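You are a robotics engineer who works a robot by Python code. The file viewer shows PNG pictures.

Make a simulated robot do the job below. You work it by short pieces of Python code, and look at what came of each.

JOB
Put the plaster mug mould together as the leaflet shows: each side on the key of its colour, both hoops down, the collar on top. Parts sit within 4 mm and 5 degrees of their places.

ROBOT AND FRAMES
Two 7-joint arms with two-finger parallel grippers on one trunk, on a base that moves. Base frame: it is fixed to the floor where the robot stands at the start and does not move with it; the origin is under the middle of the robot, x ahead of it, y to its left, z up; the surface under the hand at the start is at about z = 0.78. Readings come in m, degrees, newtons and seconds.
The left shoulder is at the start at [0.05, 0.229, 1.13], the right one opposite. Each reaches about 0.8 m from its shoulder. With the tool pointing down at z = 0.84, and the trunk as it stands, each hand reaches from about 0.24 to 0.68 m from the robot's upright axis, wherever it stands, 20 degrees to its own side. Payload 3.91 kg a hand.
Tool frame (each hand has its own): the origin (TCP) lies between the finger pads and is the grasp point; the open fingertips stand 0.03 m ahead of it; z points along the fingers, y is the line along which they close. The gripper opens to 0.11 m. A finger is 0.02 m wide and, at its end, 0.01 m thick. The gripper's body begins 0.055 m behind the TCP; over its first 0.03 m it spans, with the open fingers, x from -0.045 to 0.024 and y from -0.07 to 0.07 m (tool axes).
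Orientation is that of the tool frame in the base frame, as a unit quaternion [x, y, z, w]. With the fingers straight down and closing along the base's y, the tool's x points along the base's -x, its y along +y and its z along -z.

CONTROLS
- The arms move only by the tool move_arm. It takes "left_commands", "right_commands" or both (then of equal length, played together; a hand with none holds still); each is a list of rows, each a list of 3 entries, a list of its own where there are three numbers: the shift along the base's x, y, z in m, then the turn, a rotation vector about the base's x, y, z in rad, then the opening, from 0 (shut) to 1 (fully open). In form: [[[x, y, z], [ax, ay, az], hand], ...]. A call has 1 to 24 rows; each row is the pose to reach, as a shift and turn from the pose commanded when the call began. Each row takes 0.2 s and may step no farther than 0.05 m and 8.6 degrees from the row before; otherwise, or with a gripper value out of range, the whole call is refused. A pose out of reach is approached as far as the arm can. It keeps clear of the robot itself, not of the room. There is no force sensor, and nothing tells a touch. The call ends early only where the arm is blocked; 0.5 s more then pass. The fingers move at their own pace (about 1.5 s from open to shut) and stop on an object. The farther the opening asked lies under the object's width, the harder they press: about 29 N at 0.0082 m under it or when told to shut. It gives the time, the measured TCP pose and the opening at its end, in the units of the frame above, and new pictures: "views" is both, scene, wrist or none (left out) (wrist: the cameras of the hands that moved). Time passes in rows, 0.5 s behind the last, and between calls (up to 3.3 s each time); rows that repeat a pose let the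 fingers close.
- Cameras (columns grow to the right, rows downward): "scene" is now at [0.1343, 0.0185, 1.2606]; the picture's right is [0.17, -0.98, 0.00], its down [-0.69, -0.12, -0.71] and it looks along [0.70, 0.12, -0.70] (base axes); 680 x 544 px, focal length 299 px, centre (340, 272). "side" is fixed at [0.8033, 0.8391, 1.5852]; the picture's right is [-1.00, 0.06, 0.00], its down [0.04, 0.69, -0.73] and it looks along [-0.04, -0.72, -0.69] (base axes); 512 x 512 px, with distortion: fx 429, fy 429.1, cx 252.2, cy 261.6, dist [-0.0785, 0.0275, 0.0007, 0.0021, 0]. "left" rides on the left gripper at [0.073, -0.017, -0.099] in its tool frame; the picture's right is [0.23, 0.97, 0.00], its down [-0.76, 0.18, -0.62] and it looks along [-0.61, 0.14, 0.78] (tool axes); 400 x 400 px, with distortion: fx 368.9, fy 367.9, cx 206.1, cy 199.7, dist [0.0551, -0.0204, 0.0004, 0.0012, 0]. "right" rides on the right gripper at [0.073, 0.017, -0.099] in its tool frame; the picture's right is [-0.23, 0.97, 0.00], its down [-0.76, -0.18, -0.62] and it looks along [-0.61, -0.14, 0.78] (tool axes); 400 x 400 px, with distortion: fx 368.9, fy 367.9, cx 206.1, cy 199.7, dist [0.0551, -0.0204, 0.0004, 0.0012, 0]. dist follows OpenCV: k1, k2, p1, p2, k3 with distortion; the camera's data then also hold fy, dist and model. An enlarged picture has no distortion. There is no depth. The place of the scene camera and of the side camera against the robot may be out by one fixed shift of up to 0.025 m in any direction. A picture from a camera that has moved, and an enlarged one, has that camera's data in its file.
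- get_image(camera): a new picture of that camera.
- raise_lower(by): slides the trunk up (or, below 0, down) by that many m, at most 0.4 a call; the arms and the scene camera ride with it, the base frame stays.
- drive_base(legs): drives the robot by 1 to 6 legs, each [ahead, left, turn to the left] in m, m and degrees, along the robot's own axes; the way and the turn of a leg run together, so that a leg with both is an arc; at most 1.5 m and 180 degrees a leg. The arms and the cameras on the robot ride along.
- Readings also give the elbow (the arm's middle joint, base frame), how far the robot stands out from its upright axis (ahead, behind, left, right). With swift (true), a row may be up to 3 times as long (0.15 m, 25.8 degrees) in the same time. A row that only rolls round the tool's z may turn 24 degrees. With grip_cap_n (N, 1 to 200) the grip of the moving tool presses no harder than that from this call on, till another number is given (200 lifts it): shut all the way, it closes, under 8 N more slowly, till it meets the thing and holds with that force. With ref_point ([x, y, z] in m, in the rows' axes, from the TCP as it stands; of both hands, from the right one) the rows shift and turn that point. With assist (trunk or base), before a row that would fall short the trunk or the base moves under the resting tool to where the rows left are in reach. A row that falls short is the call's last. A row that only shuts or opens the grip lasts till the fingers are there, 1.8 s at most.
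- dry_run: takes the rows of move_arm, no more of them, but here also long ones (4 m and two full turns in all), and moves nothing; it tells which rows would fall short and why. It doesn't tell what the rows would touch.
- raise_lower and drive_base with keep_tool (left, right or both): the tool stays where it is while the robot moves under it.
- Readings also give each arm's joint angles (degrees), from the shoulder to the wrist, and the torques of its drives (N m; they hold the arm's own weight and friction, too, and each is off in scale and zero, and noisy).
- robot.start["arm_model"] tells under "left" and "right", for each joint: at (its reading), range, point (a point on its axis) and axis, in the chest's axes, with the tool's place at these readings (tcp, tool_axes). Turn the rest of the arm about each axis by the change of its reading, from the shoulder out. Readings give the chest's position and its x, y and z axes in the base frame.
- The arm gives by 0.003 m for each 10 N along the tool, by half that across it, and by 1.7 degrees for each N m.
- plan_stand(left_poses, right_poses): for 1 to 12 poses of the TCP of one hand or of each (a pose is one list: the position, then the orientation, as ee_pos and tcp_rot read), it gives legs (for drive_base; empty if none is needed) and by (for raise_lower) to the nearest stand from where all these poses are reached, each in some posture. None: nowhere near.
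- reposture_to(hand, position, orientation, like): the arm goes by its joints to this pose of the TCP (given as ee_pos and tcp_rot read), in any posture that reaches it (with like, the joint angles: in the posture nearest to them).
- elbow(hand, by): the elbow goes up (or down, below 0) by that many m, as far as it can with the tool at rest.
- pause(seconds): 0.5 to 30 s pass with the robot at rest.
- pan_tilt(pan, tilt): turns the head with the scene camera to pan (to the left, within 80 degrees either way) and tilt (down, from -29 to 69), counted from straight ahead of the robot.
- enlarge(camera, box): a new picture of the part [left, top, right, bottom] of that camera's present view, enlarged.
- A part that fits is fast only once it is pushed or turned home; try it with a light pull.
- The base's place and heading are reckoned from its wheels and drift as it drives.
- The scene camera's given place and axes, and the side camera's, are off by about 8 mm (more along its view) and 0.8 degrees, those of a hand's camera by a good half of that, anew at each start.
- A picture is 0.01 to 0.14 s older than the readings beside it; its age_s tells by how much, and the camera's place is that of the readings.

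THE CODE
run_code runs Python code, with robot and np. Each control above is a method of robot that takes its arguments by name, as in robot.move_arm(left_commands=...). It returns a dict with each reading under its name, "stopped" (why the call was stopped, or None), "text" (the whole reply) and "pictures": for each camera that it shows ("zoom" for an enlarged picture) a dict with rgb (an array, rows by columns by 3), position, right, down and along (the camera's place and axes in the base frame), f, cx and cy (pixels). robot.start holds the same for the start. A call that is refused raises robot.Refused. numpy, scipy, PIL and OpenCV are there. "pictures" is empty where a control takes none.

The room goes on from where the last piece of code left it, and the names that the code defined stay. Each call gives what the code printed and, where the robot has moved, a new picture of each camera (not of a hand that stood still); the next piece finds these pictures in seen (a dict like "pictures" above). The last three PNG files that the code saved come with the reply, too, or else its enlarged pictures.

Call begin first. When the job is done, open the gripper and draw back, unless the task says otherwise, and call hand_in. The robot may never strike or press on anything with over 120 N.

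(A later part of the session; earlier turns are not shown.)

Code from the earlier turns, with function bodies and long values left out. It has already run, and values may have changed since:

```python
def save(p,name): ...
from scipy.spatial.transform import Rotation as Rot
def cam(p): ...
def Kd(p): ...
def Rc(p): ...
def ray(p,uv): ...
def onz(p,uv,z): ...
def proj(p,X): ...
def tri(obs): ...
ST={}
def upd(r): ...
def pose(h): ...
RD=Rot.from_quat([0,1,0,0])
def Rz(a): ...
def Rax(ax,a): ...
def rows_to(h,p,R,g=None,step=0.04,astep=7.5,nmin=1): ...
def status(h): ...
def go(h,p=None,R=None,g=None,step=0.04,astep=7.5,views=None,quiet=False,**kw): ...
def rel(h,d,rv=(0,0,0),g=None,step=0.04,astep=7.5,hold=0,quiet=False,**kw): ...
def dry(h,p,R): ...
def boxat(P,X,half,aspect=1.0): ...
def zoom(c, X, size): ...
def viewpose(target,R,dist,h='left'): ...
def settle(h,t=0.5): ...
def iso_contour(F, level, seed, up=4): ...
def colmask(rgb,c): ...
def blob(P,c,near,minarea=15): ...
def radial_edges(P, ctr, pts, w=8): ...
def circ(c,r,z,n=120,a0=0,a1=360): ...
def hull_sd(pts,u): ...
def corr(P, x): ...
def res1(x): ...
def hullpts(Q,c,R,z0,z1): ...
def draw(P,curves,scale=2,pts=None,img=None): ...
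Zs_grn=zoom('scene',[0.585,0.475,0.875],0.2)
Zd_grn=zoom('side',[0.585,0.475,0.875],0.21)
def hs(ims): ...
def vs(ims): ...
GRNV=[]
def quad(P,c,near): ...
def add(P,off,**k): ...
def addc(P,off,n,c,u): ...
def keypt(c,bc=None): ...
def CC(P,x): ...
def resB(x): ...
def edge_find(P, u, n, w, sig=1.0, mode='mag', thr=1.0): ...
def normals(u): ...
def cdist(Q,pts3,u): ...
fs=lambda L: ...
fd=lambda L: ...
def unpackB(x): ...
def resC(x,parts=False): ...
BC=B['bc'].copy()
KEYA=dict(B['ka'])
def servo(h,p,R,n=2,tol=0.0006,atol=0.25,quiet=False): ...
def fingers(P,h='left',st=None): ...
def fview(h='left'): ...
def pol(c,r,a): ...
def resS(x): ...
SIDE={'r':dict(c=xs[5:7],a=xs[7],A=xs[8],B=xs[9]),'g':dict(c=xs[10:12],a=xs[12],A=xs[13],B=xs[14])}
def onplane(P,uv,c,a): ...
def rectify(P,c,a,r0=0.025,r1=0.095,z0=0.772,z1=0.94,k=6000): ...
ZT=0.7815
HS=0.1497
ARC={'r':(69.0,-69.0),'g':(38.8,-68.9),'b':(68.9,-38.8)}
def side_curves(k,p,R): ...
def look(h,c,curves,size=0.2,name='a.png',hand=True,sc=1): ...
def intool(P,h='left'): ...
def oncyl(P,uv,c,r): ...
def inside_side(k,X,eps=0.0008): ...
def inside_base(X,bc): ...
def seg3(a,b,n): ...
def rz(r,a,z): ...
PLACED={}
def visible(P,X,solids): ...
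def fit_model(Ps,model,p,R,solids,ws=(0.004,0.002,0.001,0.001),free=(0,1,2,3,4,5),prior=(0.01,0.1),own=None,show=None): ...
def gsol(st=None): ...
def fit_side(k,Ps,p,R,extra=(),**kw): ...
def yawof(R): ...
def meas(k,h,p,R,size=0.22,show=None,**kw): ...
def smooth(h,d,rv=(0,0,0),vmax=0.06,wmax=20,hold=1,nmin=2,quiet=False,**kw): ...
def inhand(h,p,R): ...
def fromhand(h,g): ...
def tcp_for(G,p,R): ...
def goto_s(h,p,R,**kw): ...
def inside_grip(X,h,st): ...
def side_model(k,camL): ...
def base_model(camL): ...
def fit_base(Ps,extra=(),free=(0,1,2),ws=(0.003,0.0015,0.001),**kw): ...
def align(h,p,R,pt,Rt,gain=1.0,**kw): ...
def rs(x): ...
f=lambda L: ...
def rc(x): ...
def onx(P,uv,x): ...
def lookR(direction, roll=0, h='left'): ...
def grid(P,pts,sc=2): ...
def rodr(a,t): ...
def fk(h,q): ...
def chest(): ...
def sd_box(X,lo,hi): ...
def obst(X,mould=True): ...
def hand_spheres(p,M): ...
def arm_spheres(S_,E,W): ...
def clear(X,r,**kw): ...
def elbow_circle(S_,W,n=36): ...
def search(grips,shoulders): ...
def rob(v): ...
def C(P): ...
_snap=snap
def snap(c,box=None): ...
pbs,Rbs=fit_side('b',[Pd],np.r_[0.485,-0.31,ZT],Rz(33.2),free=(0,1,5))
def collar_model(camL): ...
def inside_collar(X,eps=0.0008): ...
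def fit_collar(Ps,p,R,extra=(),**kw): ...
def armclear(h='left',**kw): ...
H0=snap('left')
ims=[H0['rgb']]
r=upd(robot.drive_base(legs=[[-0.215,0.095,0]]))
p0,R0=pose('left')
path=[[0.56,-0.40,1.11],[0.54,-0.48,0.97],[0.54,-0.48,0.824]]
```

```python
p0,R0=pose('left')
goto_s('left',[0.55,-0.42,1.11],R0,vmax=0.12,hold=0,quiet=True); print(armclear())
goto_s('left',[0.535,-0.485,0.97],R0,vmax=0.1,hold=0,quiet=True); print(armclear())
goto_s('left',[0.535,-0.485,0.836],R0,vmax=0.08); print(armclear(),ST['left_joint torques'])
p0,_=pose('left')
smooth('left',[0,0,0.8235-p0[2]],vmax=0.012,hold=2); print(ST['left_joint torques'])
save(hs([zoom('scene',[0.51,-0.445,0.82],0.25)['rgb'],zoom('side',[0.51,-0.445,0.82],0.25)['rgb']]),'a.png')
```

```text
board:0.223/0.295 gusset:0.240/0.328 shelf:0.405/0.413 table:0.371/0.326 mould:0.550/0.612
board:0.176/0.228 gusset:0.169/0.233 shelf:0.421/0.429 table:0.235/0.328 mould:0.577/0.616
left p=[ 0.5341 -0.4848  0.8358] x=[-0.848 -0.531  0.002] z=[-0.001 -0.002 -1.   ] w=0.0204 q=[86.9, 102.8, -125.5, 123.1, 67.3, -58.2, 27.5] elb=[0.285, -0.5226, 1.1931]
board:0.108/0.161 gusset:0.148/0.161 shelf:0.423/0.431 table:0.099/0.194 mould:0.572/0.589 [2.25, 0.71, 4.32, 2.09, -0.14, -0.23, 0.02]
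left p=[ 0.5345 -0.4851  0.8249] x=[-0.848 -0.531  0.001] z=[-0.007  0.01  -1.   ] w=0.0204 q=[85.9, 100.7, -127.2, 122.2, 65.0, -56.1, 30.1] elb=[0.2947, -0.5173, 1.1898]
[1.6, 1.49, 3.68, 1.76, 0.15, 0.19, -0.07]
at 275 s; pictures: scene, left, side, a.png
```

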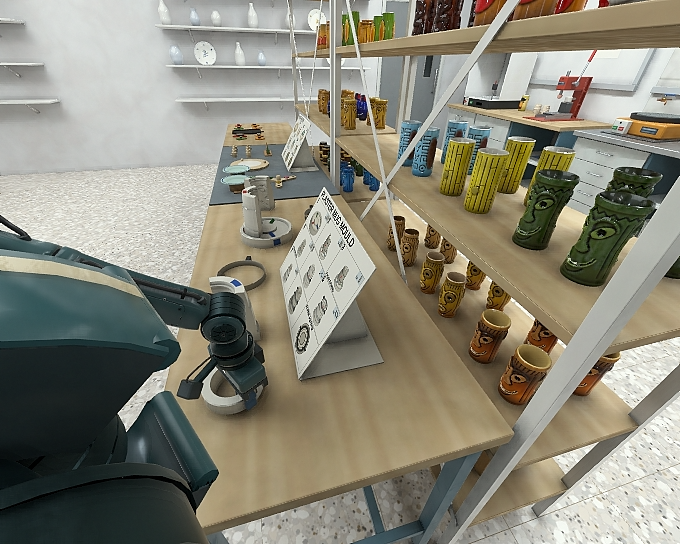

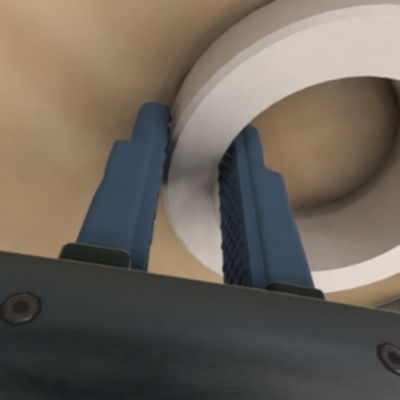

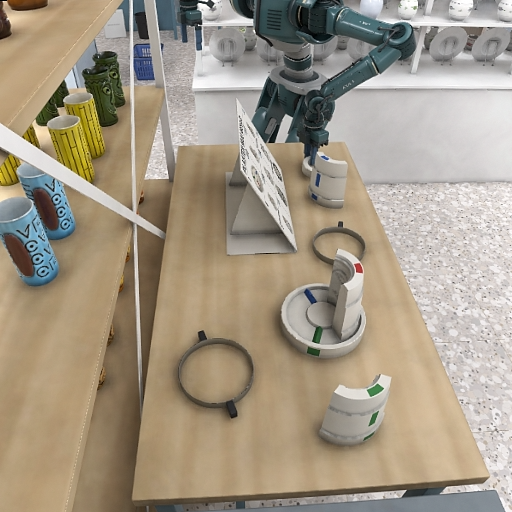

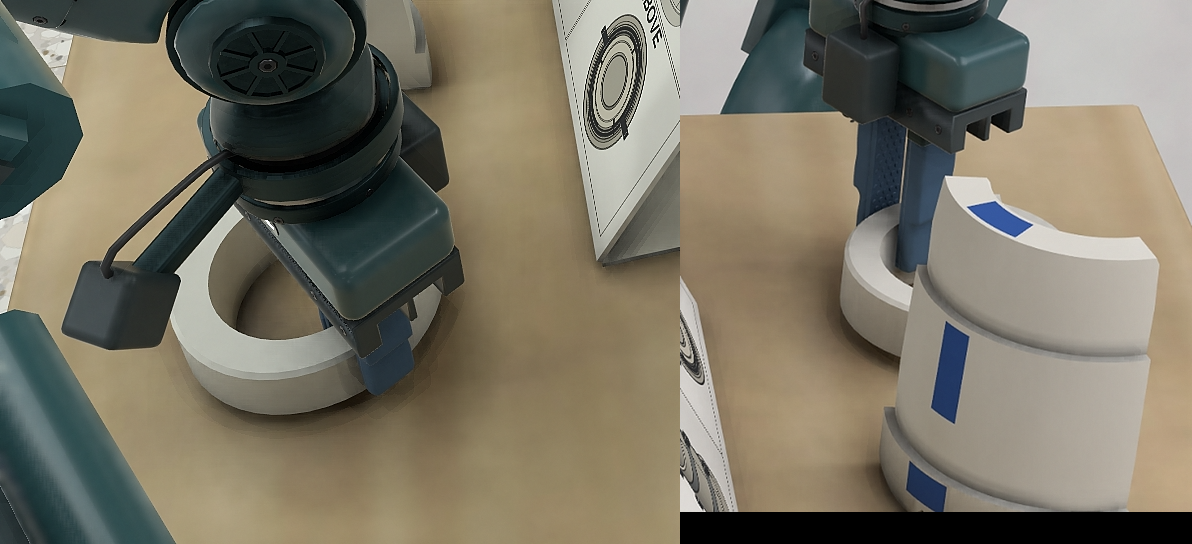

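```python
rel('left',[0,0,0],g=0.25,hold=1,quiet=True)
rel('left',[0,0,0],g=0.42,quiet=True)
smooth('left',[0,0,0.08],vmax=0.08,hold=0,quiet=True)
p0,R0=pose('left')
tgt=rob([0.27,0.47,1.11]); print(dry('left',tgt,R0))
smooth('left',[0,0,0.13],vmax=0.15,hold=0,quiet=True)
goto_s('left',tgt,R0,vmax=0.15)
print(ST['stands out'],status('right'))
x,yv,hd=ST['robot x, y, heading']
r=upd(robot.drive_base(legs=[[0,0,-hd]])); print(r['stopped'],ST['robot x, y, heading'],ST['stands out'])
r=upd(robot.drive_base(legs=[[-0.51,0,0]])); print(r['stopped'],ST['robot x, y, heading'])
```

```text
every row is in reach
left p=[ 0.5472 -0.4345  1.1096] x=[-0.852 -0.524  0.002] z=[-0.001 -0.002 -1.   ] w=0.0467 q=[101.4, 104.4, -79.0, 119.2, 98.8, -110.7, 16.7] elb=[0.2816, -0.5258, 1.1935]
[0.398, 0.295, 0.59, 0.458] right p=[ 0.9516 -0.9424  1.086 ] x=[-0.856 -0.517 -0.001] z=[-0.001  0.002 -1.   ] w=0.1102 q=[149.0, 32.7, -142.3, 125.4, -53.0, 58.7, -121.0] elb=[0.9374, -1.2056, 1.4193]
None [0.5626, -0.9792, 0.3] [0.398, 0.295, 0.59, 0.457]
None [0.0528, -0.9777, -0.1]
at 287 s; pictures: scene, right, left, side
```

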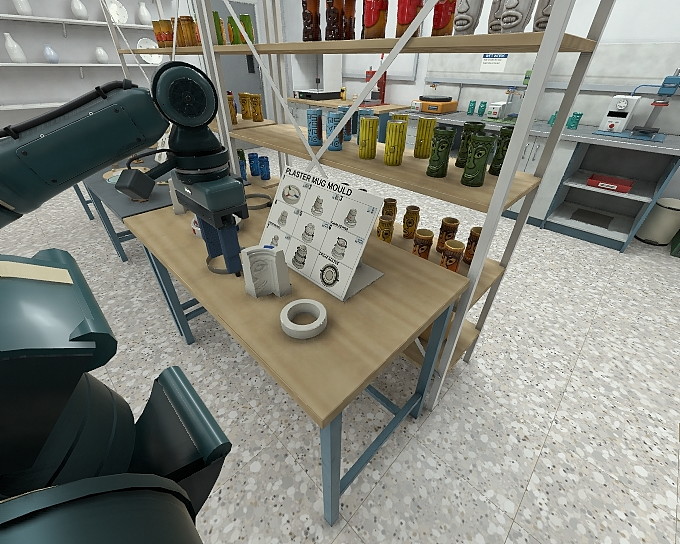

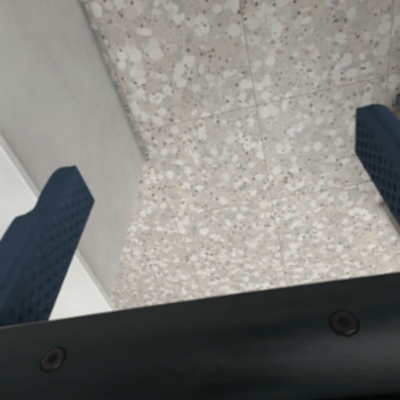

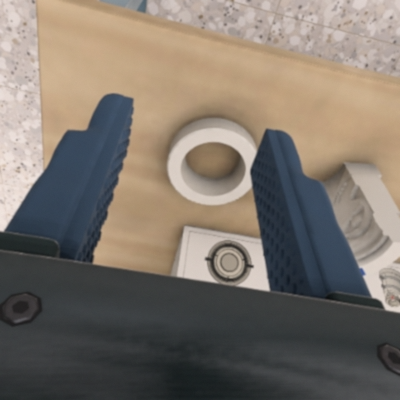

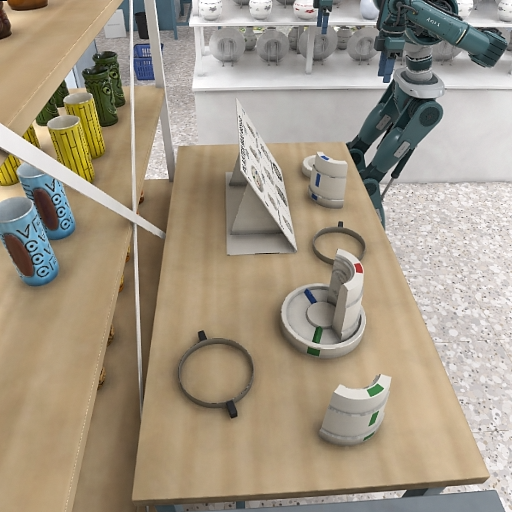

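```python
r=upd(robot.drive_base(legs=[[0,0.83,0]])); print(r['stopped'],ST['robot x, y, heading'])
upd(robot.pan_tilt(pan=25,tilt=45))
OFF={}
P=snap('scene'); print(onz(C(P),[(340,400)],ZT))
x,yv,hd=ST['robot x, y, heading']
save(draw(C(P),[circ(BC,0.0959,0.8179),np.array([[0.365,0.586,ZT],[0.372,-0.65,ZT]])],1.5),'a.png')
```

```text
None [0.0517, -0.1228, -0.0]
[[0.3794 0.0082 0.7815]]
at 296 s; pictures: scene, right, left, side, a.png
```

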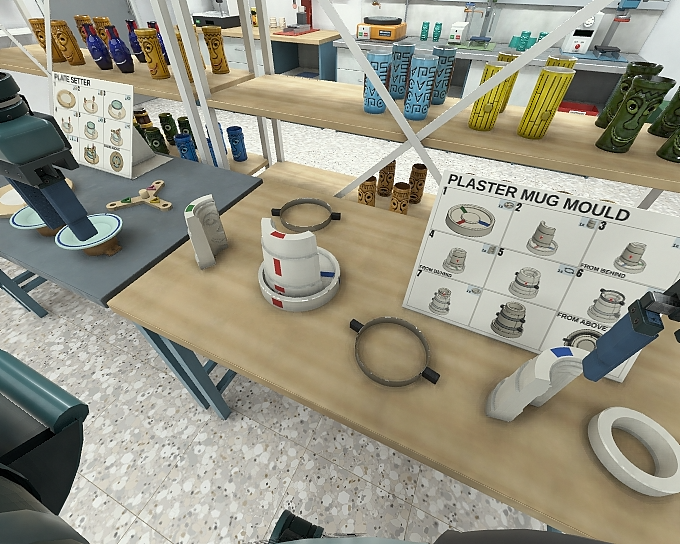

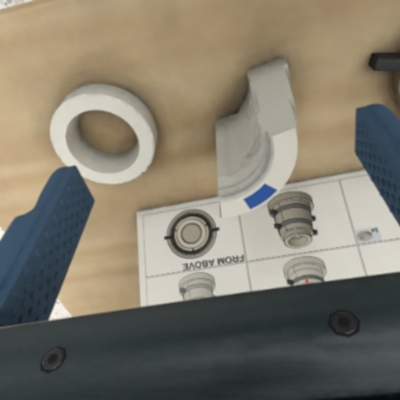

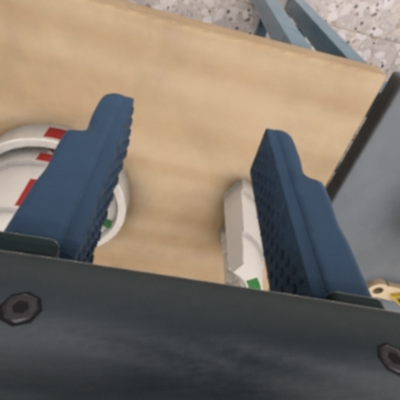

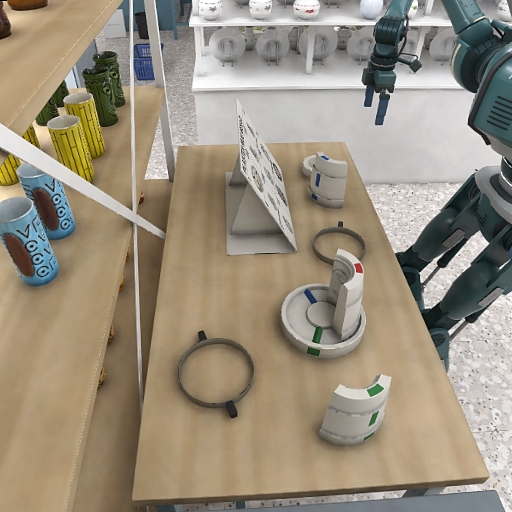

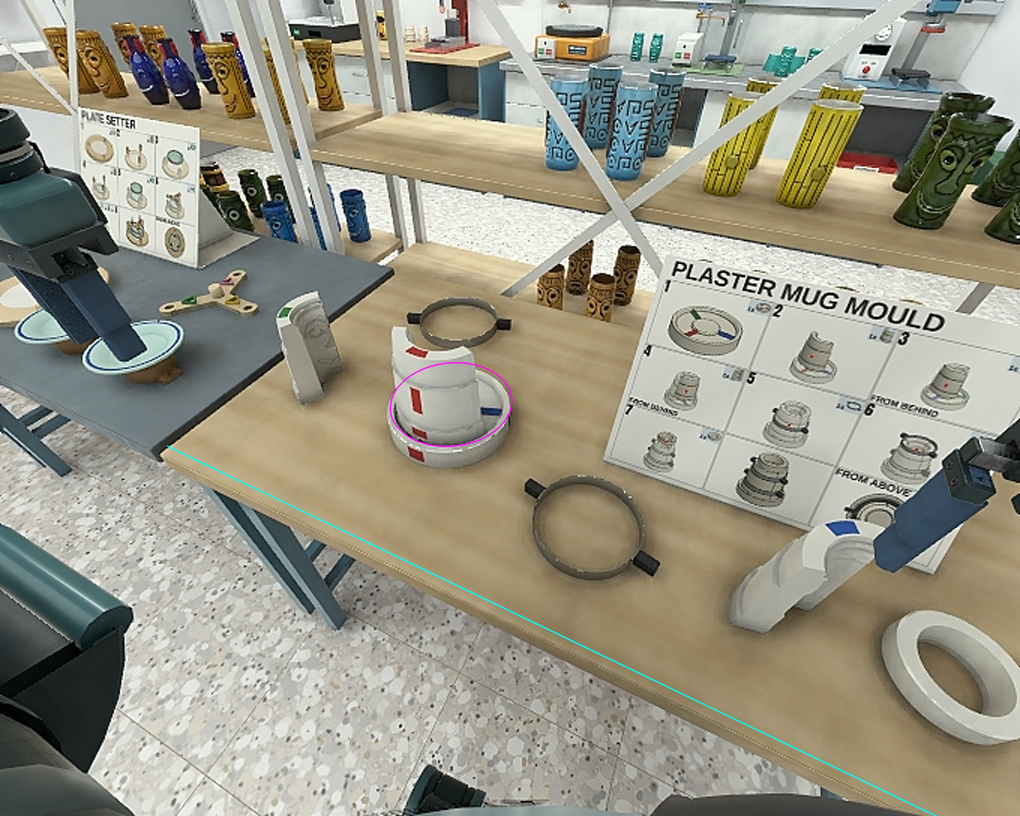

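```python
print(dry('right',rob([0.22,-0.47,1.12]),Rz(-30)*RD))
go('right',rob([0.22,-0.47,1.12]),Rz(-30)*RD)
r=upd(robot.drive_base(legs=[[0.125,-0.035,0]])); print(r['stopped'],ST['robot x, y, heading'],ST['chest position'])
upd(robot.pan_tilt(pan=30,tilt=42))
REG=[]
rel('left',[0,0,0],g=0.9,quiet=True)
for tgt,yaw,tilt,dist in [([0.60,0.225,0.86],0,10,0.32),([0.60,0.225,0.86],-70,5,0.33),([0.575,0.47,0.88],-10,0,0.31)]:
    R=Rz(yaw)*Rax([0,1,0],tilt)*RD; p=viewpose(tgt,R,dist); t=dry('left',p,R); print(p,t[:80])
    if 'every row' not in t: continue
    go('left',p,R); settle('left'); REG.append(snap('left'))
pgw=np.r_[SIDE['g']['c'],ZT];Rgw=Rz(SIDE['g']['a'])
save(hs([draw(C(P),[circ(BC,0.0959,0.8179)]+side_curves('r',*PLACED['r'])[:2]+side_curves('g',pgw,Rgw)[:2],1.5) for P in REG]),'a.png')
```

```text
every row is in reach
right p=[ 0.2711 -0.5923  1.1184] x=[-0.867  0.499  0.003] z=[-0.001  0.004 -1.   ] w=0.1102 q=[108.0, 112.2, -80.3, 126.1, -79.2, 115.3, -134.3] elb=[0.0095, -0.649, 1.1763]
None [0.1718, -0.1567, 0.1] [0.1745, -0.159, 1.2042]
[0.5537 0.2075 1.0515] every row is in reach
left p=[0.5573 0.2059 1.0498] x=[-0.985 -0.002  0.175] z=[-0.175  0.004 -0.985] w=0.0988 q=[92.1, 73.1, -86.6, 108.1, 97.9, -103.2, 36.1] elb=[0.3313, 0.3615, 1.2088]
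[0.5597 0.2813 1.0559] every row is in reach
left p=[0.5573 0.2836 1.0561] x=[-0.336  0.938  0.089] z=[-0.029  0.084 -0.996] w=0.0988 q=[89.8, 82.7, -82.6, 107.3, 88.5, -100.4, -46.0] elb=[0.2832, 0.3716, 1.2072]
[0.4992 0.4666 1.0518] every row is in reach
left p=[0.4991 0.4666 1.0522] x=[-0.985  0.173 -0.002] z=[ 0.002 -0.    -1.   ] w=0.0988 q=[87.3, 95.9, -80.8, 82.9, 89.5, -96.4, -23.0] elb=[0.2131, 0.3798, 1.2095]
at 311 s; pictures: scene, right, left, side, a.png
```

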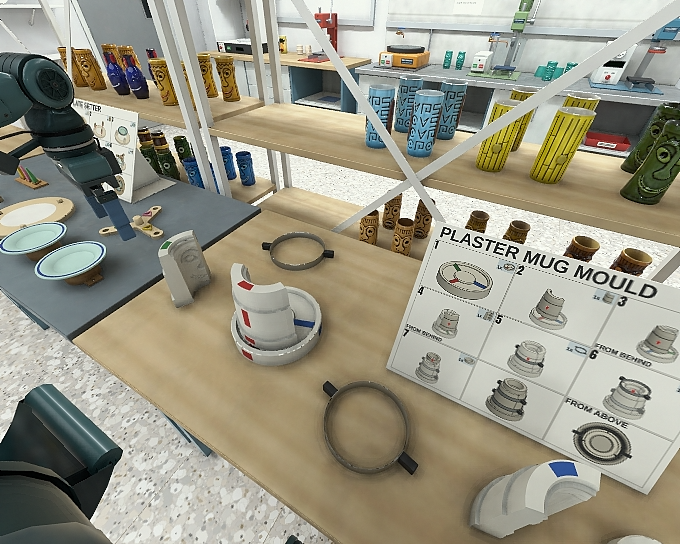

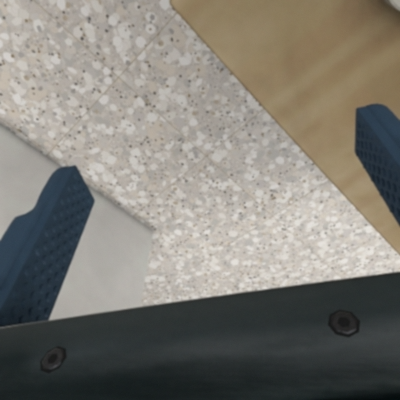

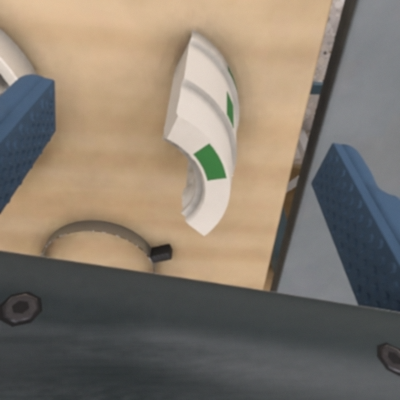

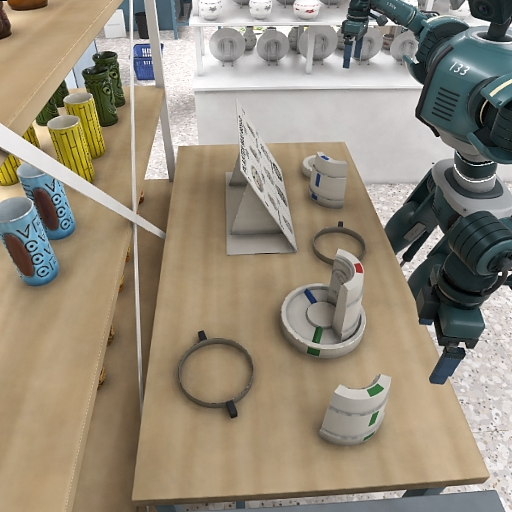

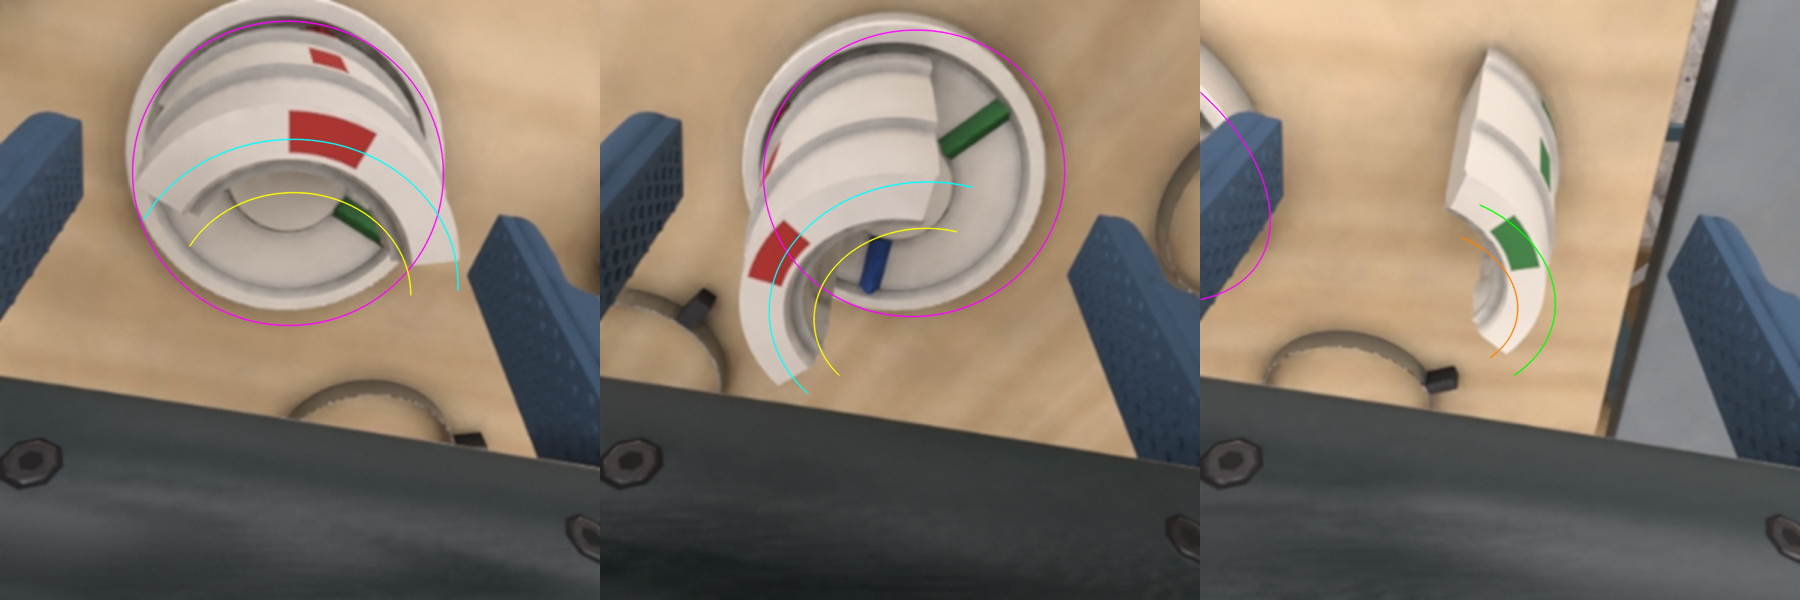

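```python
def fs0(k,Ps,p,R,**kw):
    p,R,e,n=fit_model(Ps,lambda c:side_model(k,c),p,R,gsol(Ps[0]['st']),own=lambda Y:inside_side(k,Y),free=(0,1,5),**kw)
    print(k,p,round(yawof(R)%360,2),round(e,2),n); return p,R
d0=np.array([-0.013,-0.002,0])
ro=[fs0('r',[P],PLACED['r'][0]+d0,PLACED['r'][1],prior=(0.02,0.1)) for P in REG[:2]]
go_=fs0('g',REG[2:],pgw+d0,Rgw,prior=(0.02,0.1))
gw=[fs0('g',[P],pgw,Rgw) for P in GRNV[::2]]
gw2=fs0('g',[Zs_grn,Zd_grn],pgw,Rgw)
def fb0(P,d0):
    rp=(PLACED['r'][0]+d0,PLACED['r'][1])
    sol=gsol(P['st'])+[lambda Y:inside_side('r',(Y-rp[0])@rp[1].as_matrix(),-0.002)]
    mod=lambda c:[(X-[0,0,0.81],w) for X,w in base_model(c)]
    p,R,e,n=fit_model([P],mod,np.r_[BC,0.81]+d0,Rot.identity(),sol,own=lambda Y:inside_base(Y+[0,0,0.8105],(0,0)),free=(0,1))
    return p-np.r_[BC,0.81],e,n
for P in REG[:2]: print(fb0(P,d0))
```

```text
r [0.6    0.2182 0.8117] 178.22 0.22 263
r [0.5997 0.2184 0.8117] 178.16 0.2 234
g [0.5951 0.4285 0.7815] 113.44 0.15 208
g [0.6088 0.4335 0.7815] 117.57 0.16 244
g [0.6086 0.4342 0.7815] 116.52 0.15 204
g [0.6084 0.4342 0.7815] 117.44 0.14 242
g [0.6092 0.433  0.7815] 117.08 0.27 247
g [0.6077 0.4333 0.7815] 115.91 0.22 471
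(array([-0.012 , -0.0044,  0.    ]), np.float64(0.16345263455637227), 153)
(array([-0.0133, -0.003 ,  0.    ]), np.float64(0.1678065366764111), 184)
at 311 s; pictures: none, as the robot has not moved
```

```python
DR=np.array([0.0124,0.0040,0.0])
def upd(r):
    for k,v in r.items():
        if k in('pictures','text'): continue
        if k.endswith('_ee_pos') or k.endswith('_elbow') or k=='chest position': v=np.round(np.array(v)+DR,4).tolist()
        if k=='robot x, y, heading': v=np.round(np.array(v)+DR,4).tolist()
        ST[k]=v
    return r
def snap(c,box=None):
    P=_snap(c,box); P['off']=OFF.get(c)
    if c!='side': P['position']=np.array(P['position'])+DR
    return P
def zoom(c,X,size):
    P=C(snap(c)); d=np.dot(np.array(X)-P['position'],P['along'])
    H,W=P['rgb'].shape[:2]
    half=min(size/2/d*P['f'],H/2)
    return snap(c,boxat(P,X,half,W/H))
settle('left')
def reg_scene(extra=()):
    OFF.pop('scene',None)
    P=zoom('scene',np.r_[BC,0.85],0.28)
    d,e,n=fit_base([P],extra,free=(0,1,2),ws=(0.006,0.003,0.0015,0.001),prior=(0.01,0.1)); print('scene sees base off by',d,round(e,2),n)
    OFF['scene']=(-d,0,np.zeros(3)); P['off']=OFF['scene']
    return P
P=reg_scene(); Pd=zoom('side',np.r_[BC,0.85],0.28)
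print(fit_base([Pd],free=(0,1)))
fit_side('r',[P,Pd],*PLACED['r'],show='a.png')
Pd=zoom('side',[0.52,-0.27,0.86],0.26)
pbw,Rbw=fit_side('b',[Pd],pbs+[0.003,0.0056,0],Rbs,free=(0,1,5))
a=yawof(Rbw)+15.1; Rg=Rz(a-90)*RD; pg=np.r_[pol(pbw,0.0545,a),ZT+HS-0.040]; print(pg,a)
print(dry('left',pg+[0,0,0.15],Rg),dry('left',pg,Rg))
```

```text
scene sees base off by [0.0013 0.0015 0.0004] 0.1 159
(array([ 0.0003, -0.0001,  0.    ]), np.float64(0.10037110153800485), 190)
r: p=[0.6122 0.2229 0.8119] yaw=178.41 lean(deg x,y)=[-0.0962 -0.5401] res=0.27 n=451
b: p=[ 0.4865 -0.3033  0.7815] yaw=33.20 lean(deg x,y)=[0. 0.] res=0.32 n=241
[ 0.5228 -0.2626  0.8912] 48.30142684632084
every row is in reach every row is in reach
at 311 s; pictures: scene, side, a.png
```

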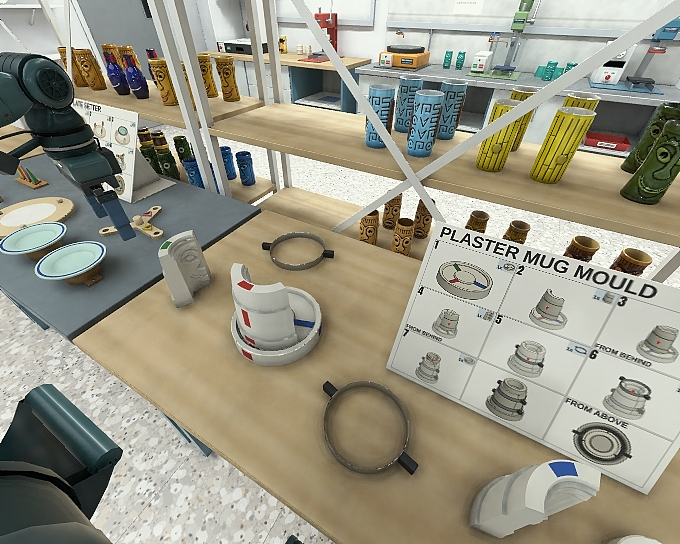

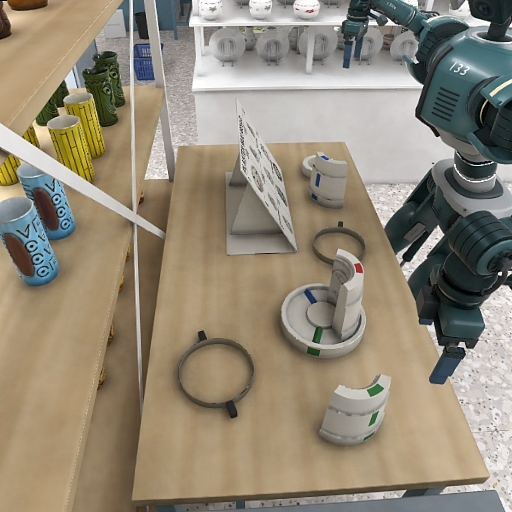

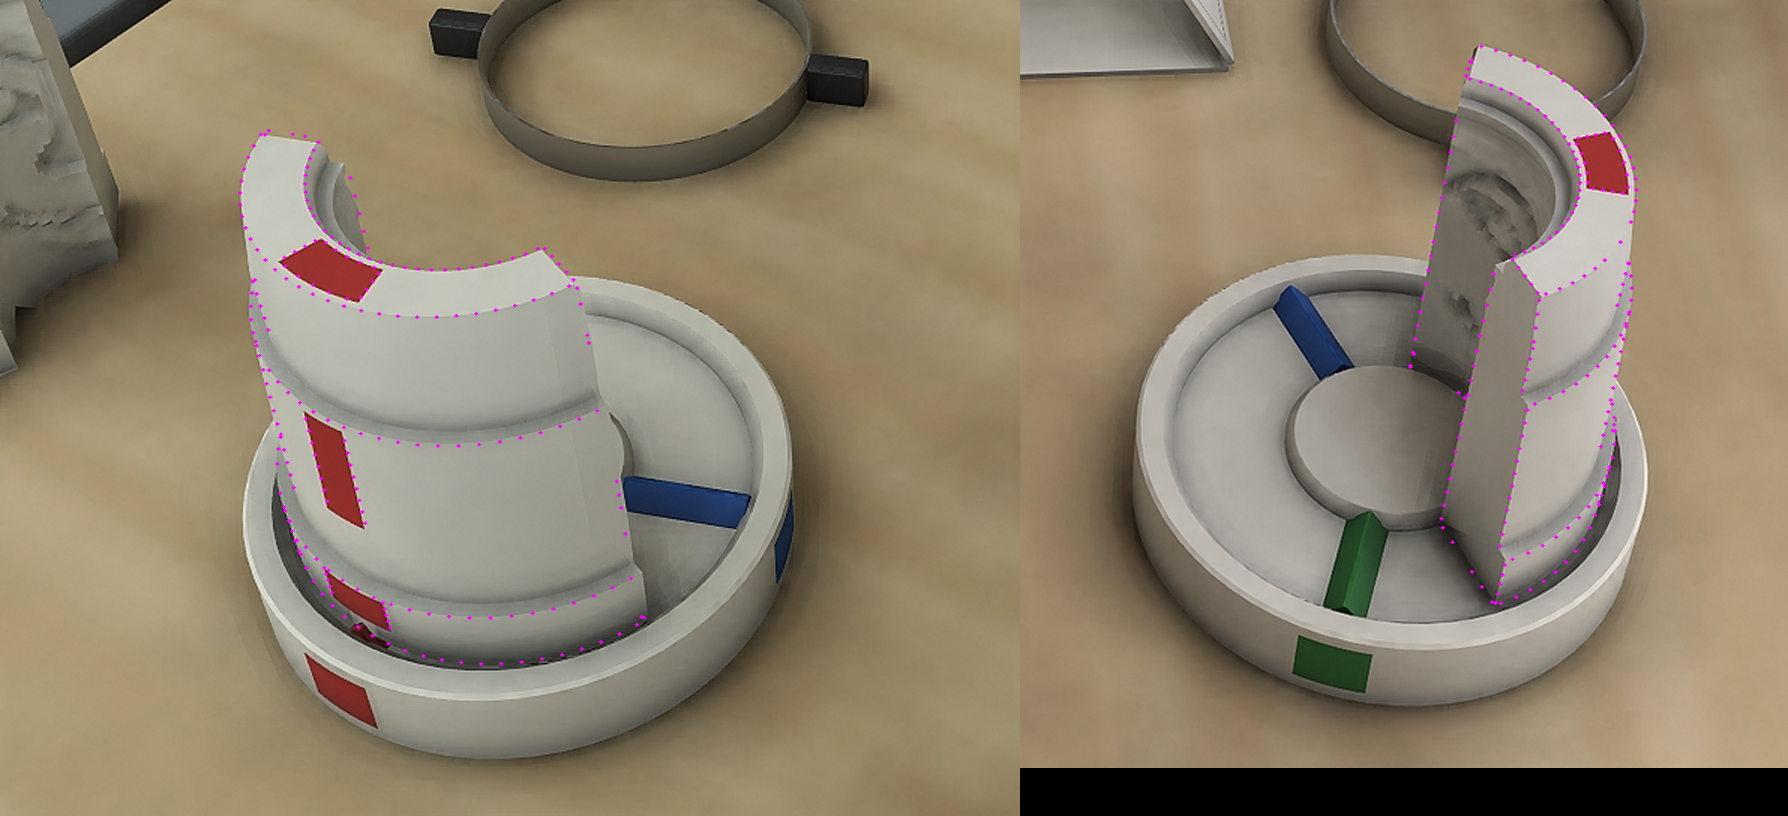

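```python
go('left',[0.50,0.15,1.09],Rz(-20)*RD,g=0.52)
go('left',pg+[-0.015,0.012,0.14],Rg); settle('left'); print(armclear())
Ph=snap('left'); pb3,Rb3=fs0('b',[Ph],pbw,Rbw)
a=yawof(Rb3)+15.1; Rg=Rz(a-90)*RD; pg=np.r_[pol(pb3,0.0545,a),ZT+HS-0.040]
goto_s('left',pg+[0,0,0.082],Rg,vmax=0.06)
Ph2=snap('left'); pb3,Rb3=fs0('b',[Ph,Ph2],pb3,Rb3,show='b.png')
a=yawof(Rb3)+15.1; Rg=Rz(a-90)*RD; pg=np.r_[pol(pb3,0.0545,a),ZT+HS-0.040]; print(pg,a)
Ps=look('left',pg+[0,0,0.03],side_curves('b',pb3,Rb3)+fingers(None,'left',ST),size=0.25)
```

```text
left p=[0.5    0.1507 1.0899] x=[-0.939  0.343 -0.001] z=[ 0.003  0.006 -1.   ] w=0.0575 q=[88.1, 79.1, -71.2, 132.5, 101.1, -102.9, 34.6] elb=[0.3158, 0.3751, 1.2111]
left p=[ 0.5073 -0.2522  1.0278] x=[-0.749  0.662  0.003] z=[-0.008 -0.003 -1.   ] w=0.0575 q=[89.5, -1.3, -86.0, 99.7, 90.6, -93.7, 59.6] elb=[0.5478, 0.0461, 1.1979]
board:0.215/0.225 gusset:0.226/0.246 shelf:0.447/0.398 table:0.293/0.348 mould:0.367/0.192
b [ 0.4888 -0.302   0.7815] 34.05 0.22 156
left p=[ 0.523  -0.2618  0.973 ] x=[-0.756  0.654  0.004] z=[-0.003  0.003 -1.   ] w=0.0575 q=[84.5, -3.0, -91.5, 94.6, 84.7, -89.4, 56.8] elb=[0.5464, 0.0382, 1.1696]
b [ 0.4913 -0.3019  0.7815] 31.84 0.22 305
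[ 0.5285 -0.2621  0.8912] 46.93930296548096
at 319 s; pictures: scene, left, side, b.png, a.png
```

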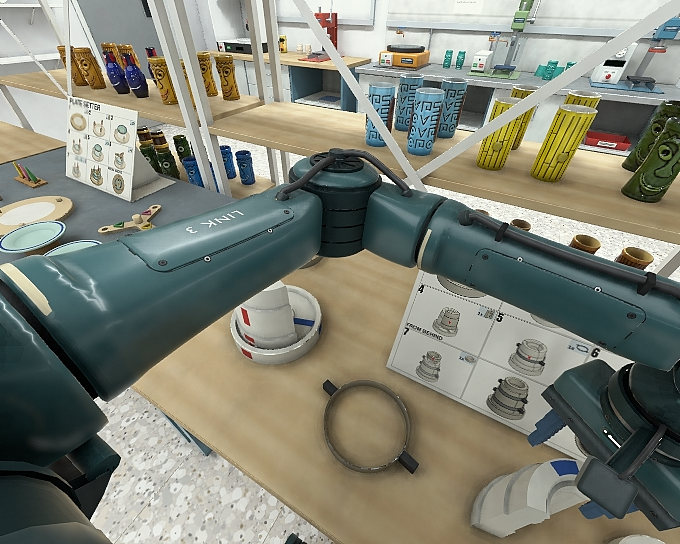

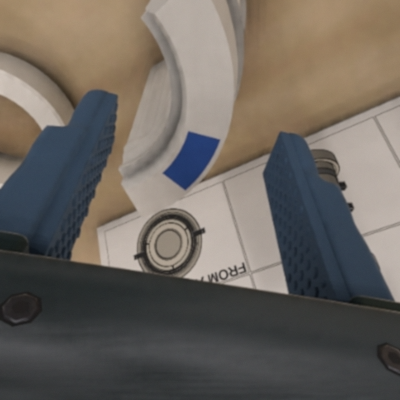

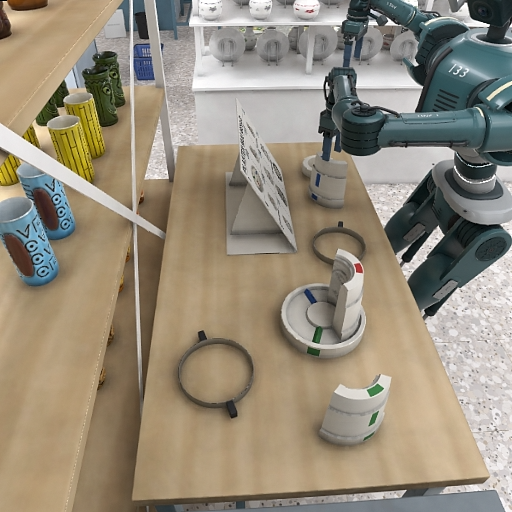

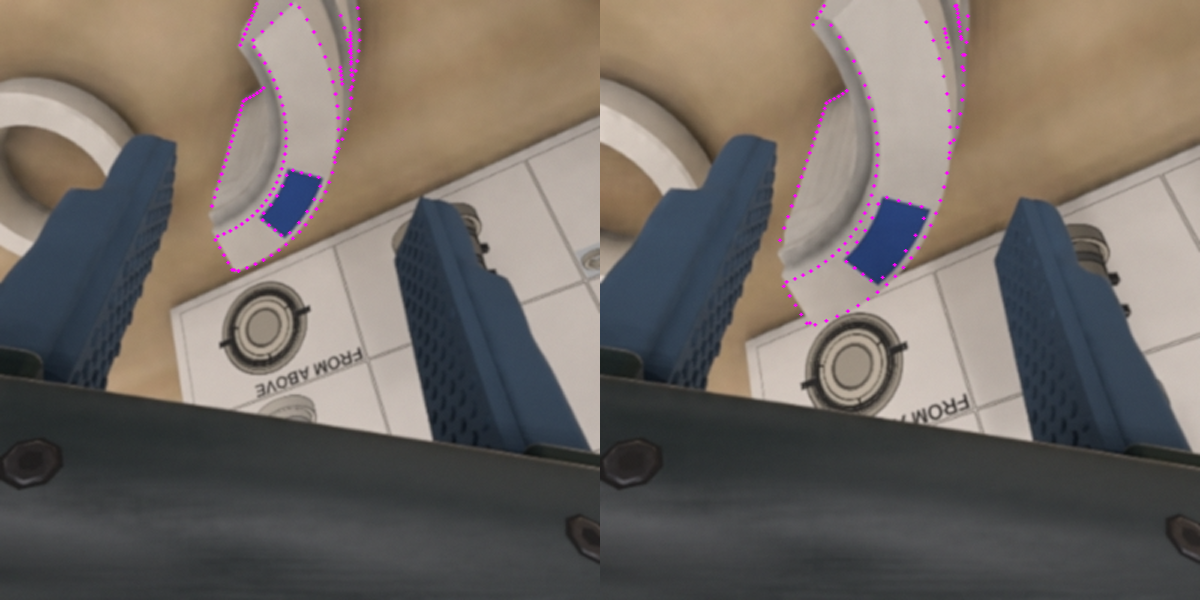

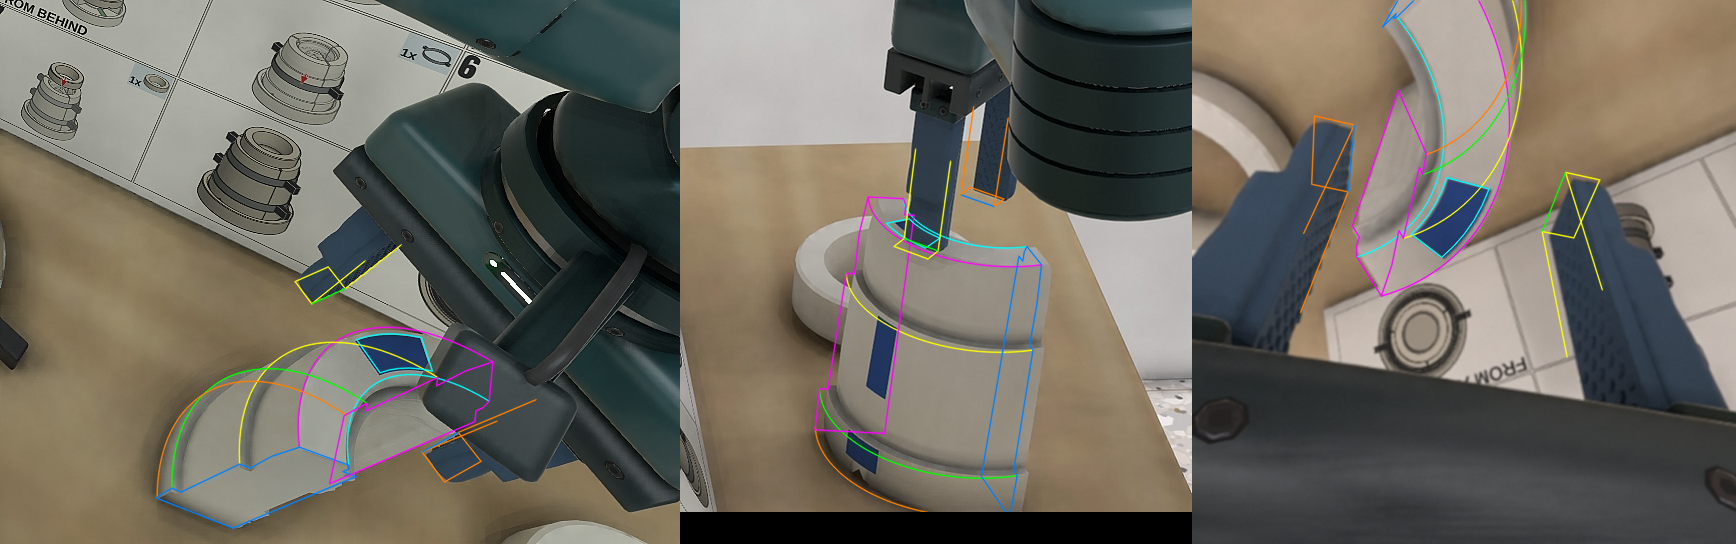

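```python
goto_s('left',pg+[0,0,0.078],Rg,vmax=0.03,hold=0,quiet=True)
smooth('left',[0,0,-0.078],vmax=0.06); print(pg,ST['left_joint torques'])
rel('left',[0,0,0],g=0.40,quiet=True)
rel('left',[0,0,0],g=0.0,hold=4); print(ST['left_joint torques'])
H0=snap('left');ims=[H0['rgb']]
for dz in (0.008,0.015,0.04):
    smooth('left',[0,0,dz],vmax=0.02,hold=3); ims.append(snap('left')['rgb'])
    if abs(ST['left_grip_width']-H0['st']['left_grip_width'])>0.001: print('width changed');break
Ps=zoom('scene',pg+[0,0,0.02],0.24)
p1,R1=fit_side('b',[Ps],pb3+[0,0,0.062],Rb3,prior=(0.002,0.03),show='b.png'); G=inhand('left',p1,R1); print(G[0])
save(hs(ims),'a.png')
```

```text
left p=[ 0.5286 -0.2618  0.8926] x=[-0.732  0.682 -0.002] z=[ 0.005  0.002 -1.   ] w=0.0575 q=[77.9, -3.5, -99.5, 90.1, 77.5, -81.7, 52.7] elb=[0.5378, 0.0327, 1.1321]
[ 0.5285 -0.2621  0.8912] [9.48, -1.36, 5.67, 1.95, 0.01, -0.1, 0.05]
left p=[ 0.5283 -0.262   0.8927] x=[-0.732  0.682 -0.002] z=[ 0.005  0.002 -1.   ] w=0.0336 q=[77.9, -3.5, -99.5, 90.1, 77.5, -81.6, 52.7] elb=[0.5378, 0.0327, 1.1321]
[10.02, -0.36, 5.06, 0.44, -0.18, -0.28, -0.01]
left p=[ 0.5287 -0.2607  0.9002] x=[-0.731  0.683 -0.002] z=[ 0.006  0.004 -1.   ] w=0.0336 q=[78.6, -3.4, -98.7, 90.8, 78.1, -82.5, 53.0] elb=[0.5386, 0.036, 1.1364]
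left p=[ 0.5301 -0.2615  0.9148] x=[-0.73   0.683 -0.003] z=[ 0.008  0.003 -1.   ] w=0.0336 q=[79.8, -3.2, -97.3, 91.6, 79.3, -83.9, 53.1] elb=[0.5403, 0.0354, 1.1419]
left p=[ 0.5293 -0.2623  0.9556] x=[-0.73   0.683 -0.003] z=[ 0.008  0.003 -1.   ] w=0.0336 q=[83.1, -2.9, -93.3, 93.3, 82.7, -87.8, 53.7] elb=[0.545, 0.0366, 1.1614]
b: p=[ 0.4922 -0.3018  0.8441] yaw=32.51 lean(deg x,y)=[-0.2587 -0.1215] res=0.11 n=69
[ 0.0006 -0.055   0.111 ]
at 332 s; pictures: scene, left, side, b.png, a.png
```

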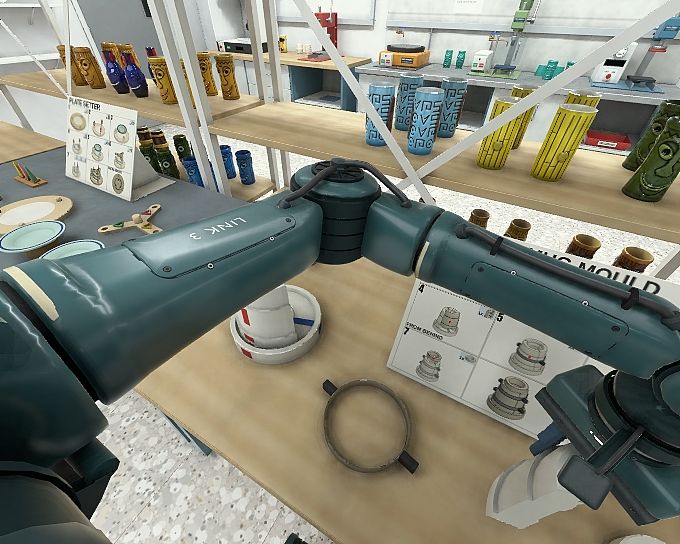

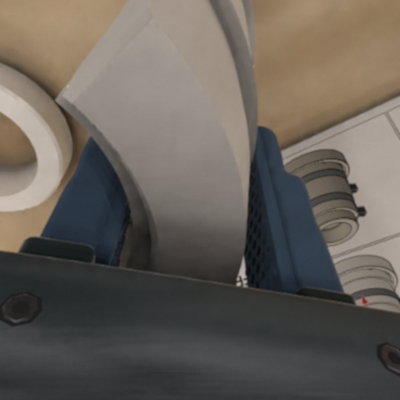

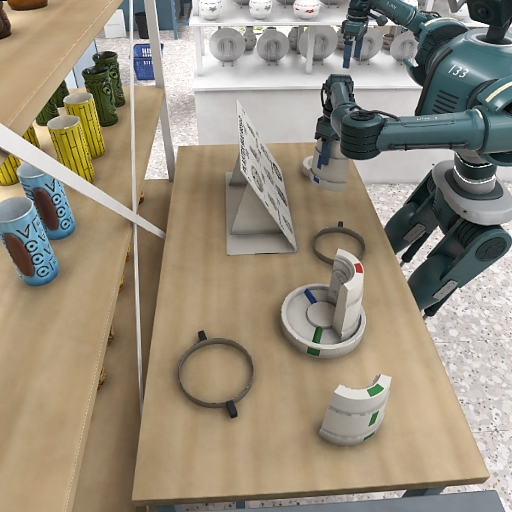

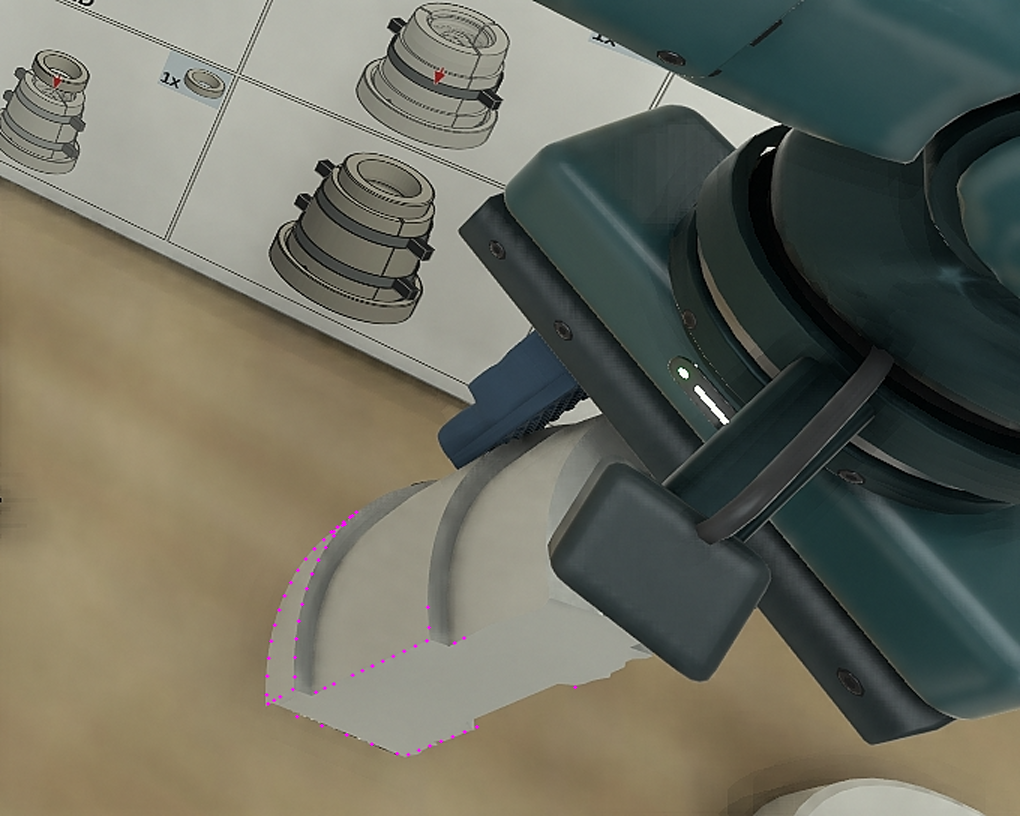

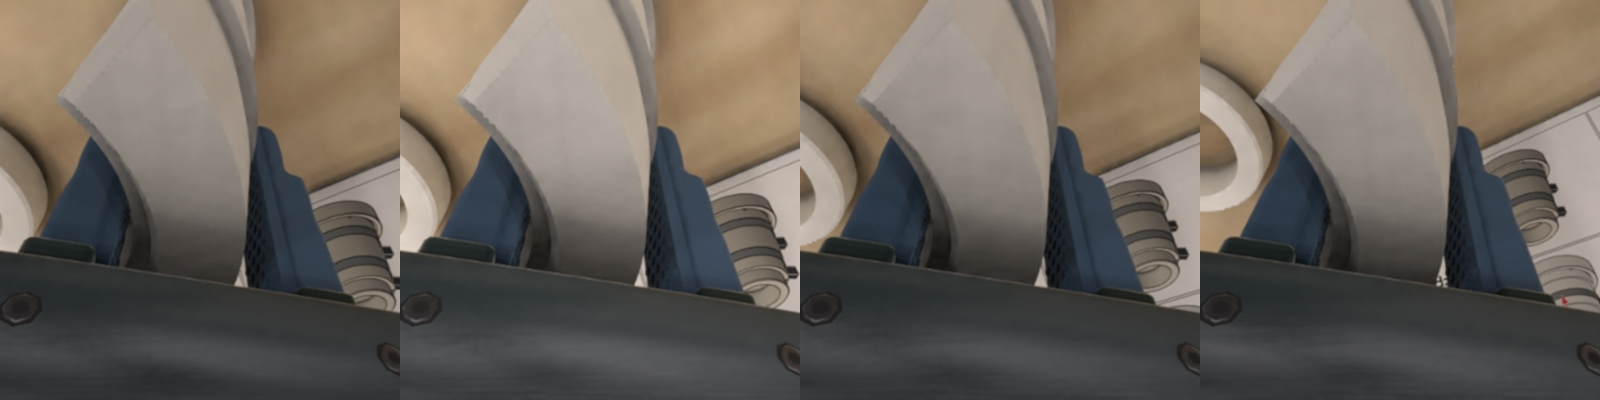

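```python
def dirv(a): return np.array([np.cos(np.radians(a)),np.sin(np.radians(a)),0])
def place_pose(k,off,z):
    mid=KEYA[k]+sum(ARC[k])/2
    return np.r_[BC,z]+off*dirv(mid),Rz(KEYA[k])
tp,tR=tcp_for(G,*place_pose('b',0.025,0.84)); print(tp,yawof(tR))
p0,R0=pose('left')
w1=np.array([0.545,0.02,p0[2]]); w2=np.array([0.675,0.095,p0[2]])
rv=(tR*R0.inv()).as_rotvec()
print(robot.dry_run(left_commands=[[(w1-p0).tolist(),(rv*0.3).tolist(),0],[(w1-p0).tolist(),rv.tolist(),0],[(w2-p0).tolist(),rv.tolist(),0],[(tp-p0).tolist(),rv.tolist(),0]])['text'])
smooth('left',w1-p0,rv*0.4,vmax=0.1,wmax=25,hold=0); 
goto_s('left',[0.58,0.04,p0[2]],tR,vmax=0.08,wmax=25,hold=0)
goto_s('left',w2,tR,vmax=0.07,hold=0)
goto_s('left',tp,tR,vmax=0.05,hold=2); print(armclear())
p1,R1,Pm=meas('b','left',*fromhand('left',G),show='a.png',size=0.26); print(inhand('left',p1,R1)[0],place_pose('b',0.025,0.84)[0])
```

```text
[0.6556 0.1561 0.9512] 33.30533676034466
every row is in reach
left p=[0.546  0.0212 0.9566] x=[-0.099  0.995  0.003] z=[ 0.006  0.003 -1.   ] w=0.0336 q=[86.3, 51.2, -97.0, 125.4, 82.0, -83.3, -9.5] elb=[0.4474, 0.3, 1.1847]
left p=[0.5798 0.0398 0.9543] x=[ 0.834  0.551 -0.006] z=[-0.002 -0.009 -1.   ] w=0.0336 q=[88.3, 51.9, -98.6, 118.0, 84.7, -81.4, -79.9] elb=[0.4436, 0.3038, 1.1903]
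left p=[0.6752 0.0948 0.9535] x=[ 0.84   0.543 -0.003] z=[-0.005  0.003 -1.   ] w=0.0336 q=[88.4, 49.2, -97.4, 95.2, 88.2, -81.6, -100.7] elb=[0.4573, 0.2935, 1.1899]
left p=[0.6541 0.157  0.953 ] x=[0.834 0.551 0.   ] z=[ 0.  0. -1.] w=0.0336 q=[88.5, 59.1, -98.3, 98.4, 87.8, -80.6, -106.9] elb=[0.4145, 0.33, 1.1926]
board:0.138/0.196 gusset:0.175/0.249 shelf:0.256/0.311 table:0.217/0.312 mould:0.035/0.130
b: p=[0.6228 0.2042 0.8432] yaw=288.16 lean(deg x,y)=[ 0.1089 -0.6566] res=0.24 n=313
[-0.0001 -0.0566  0.1098] [0.6259 0.202  0.84  ]
at 346 s; pictures: scene, left, side, a.png
```

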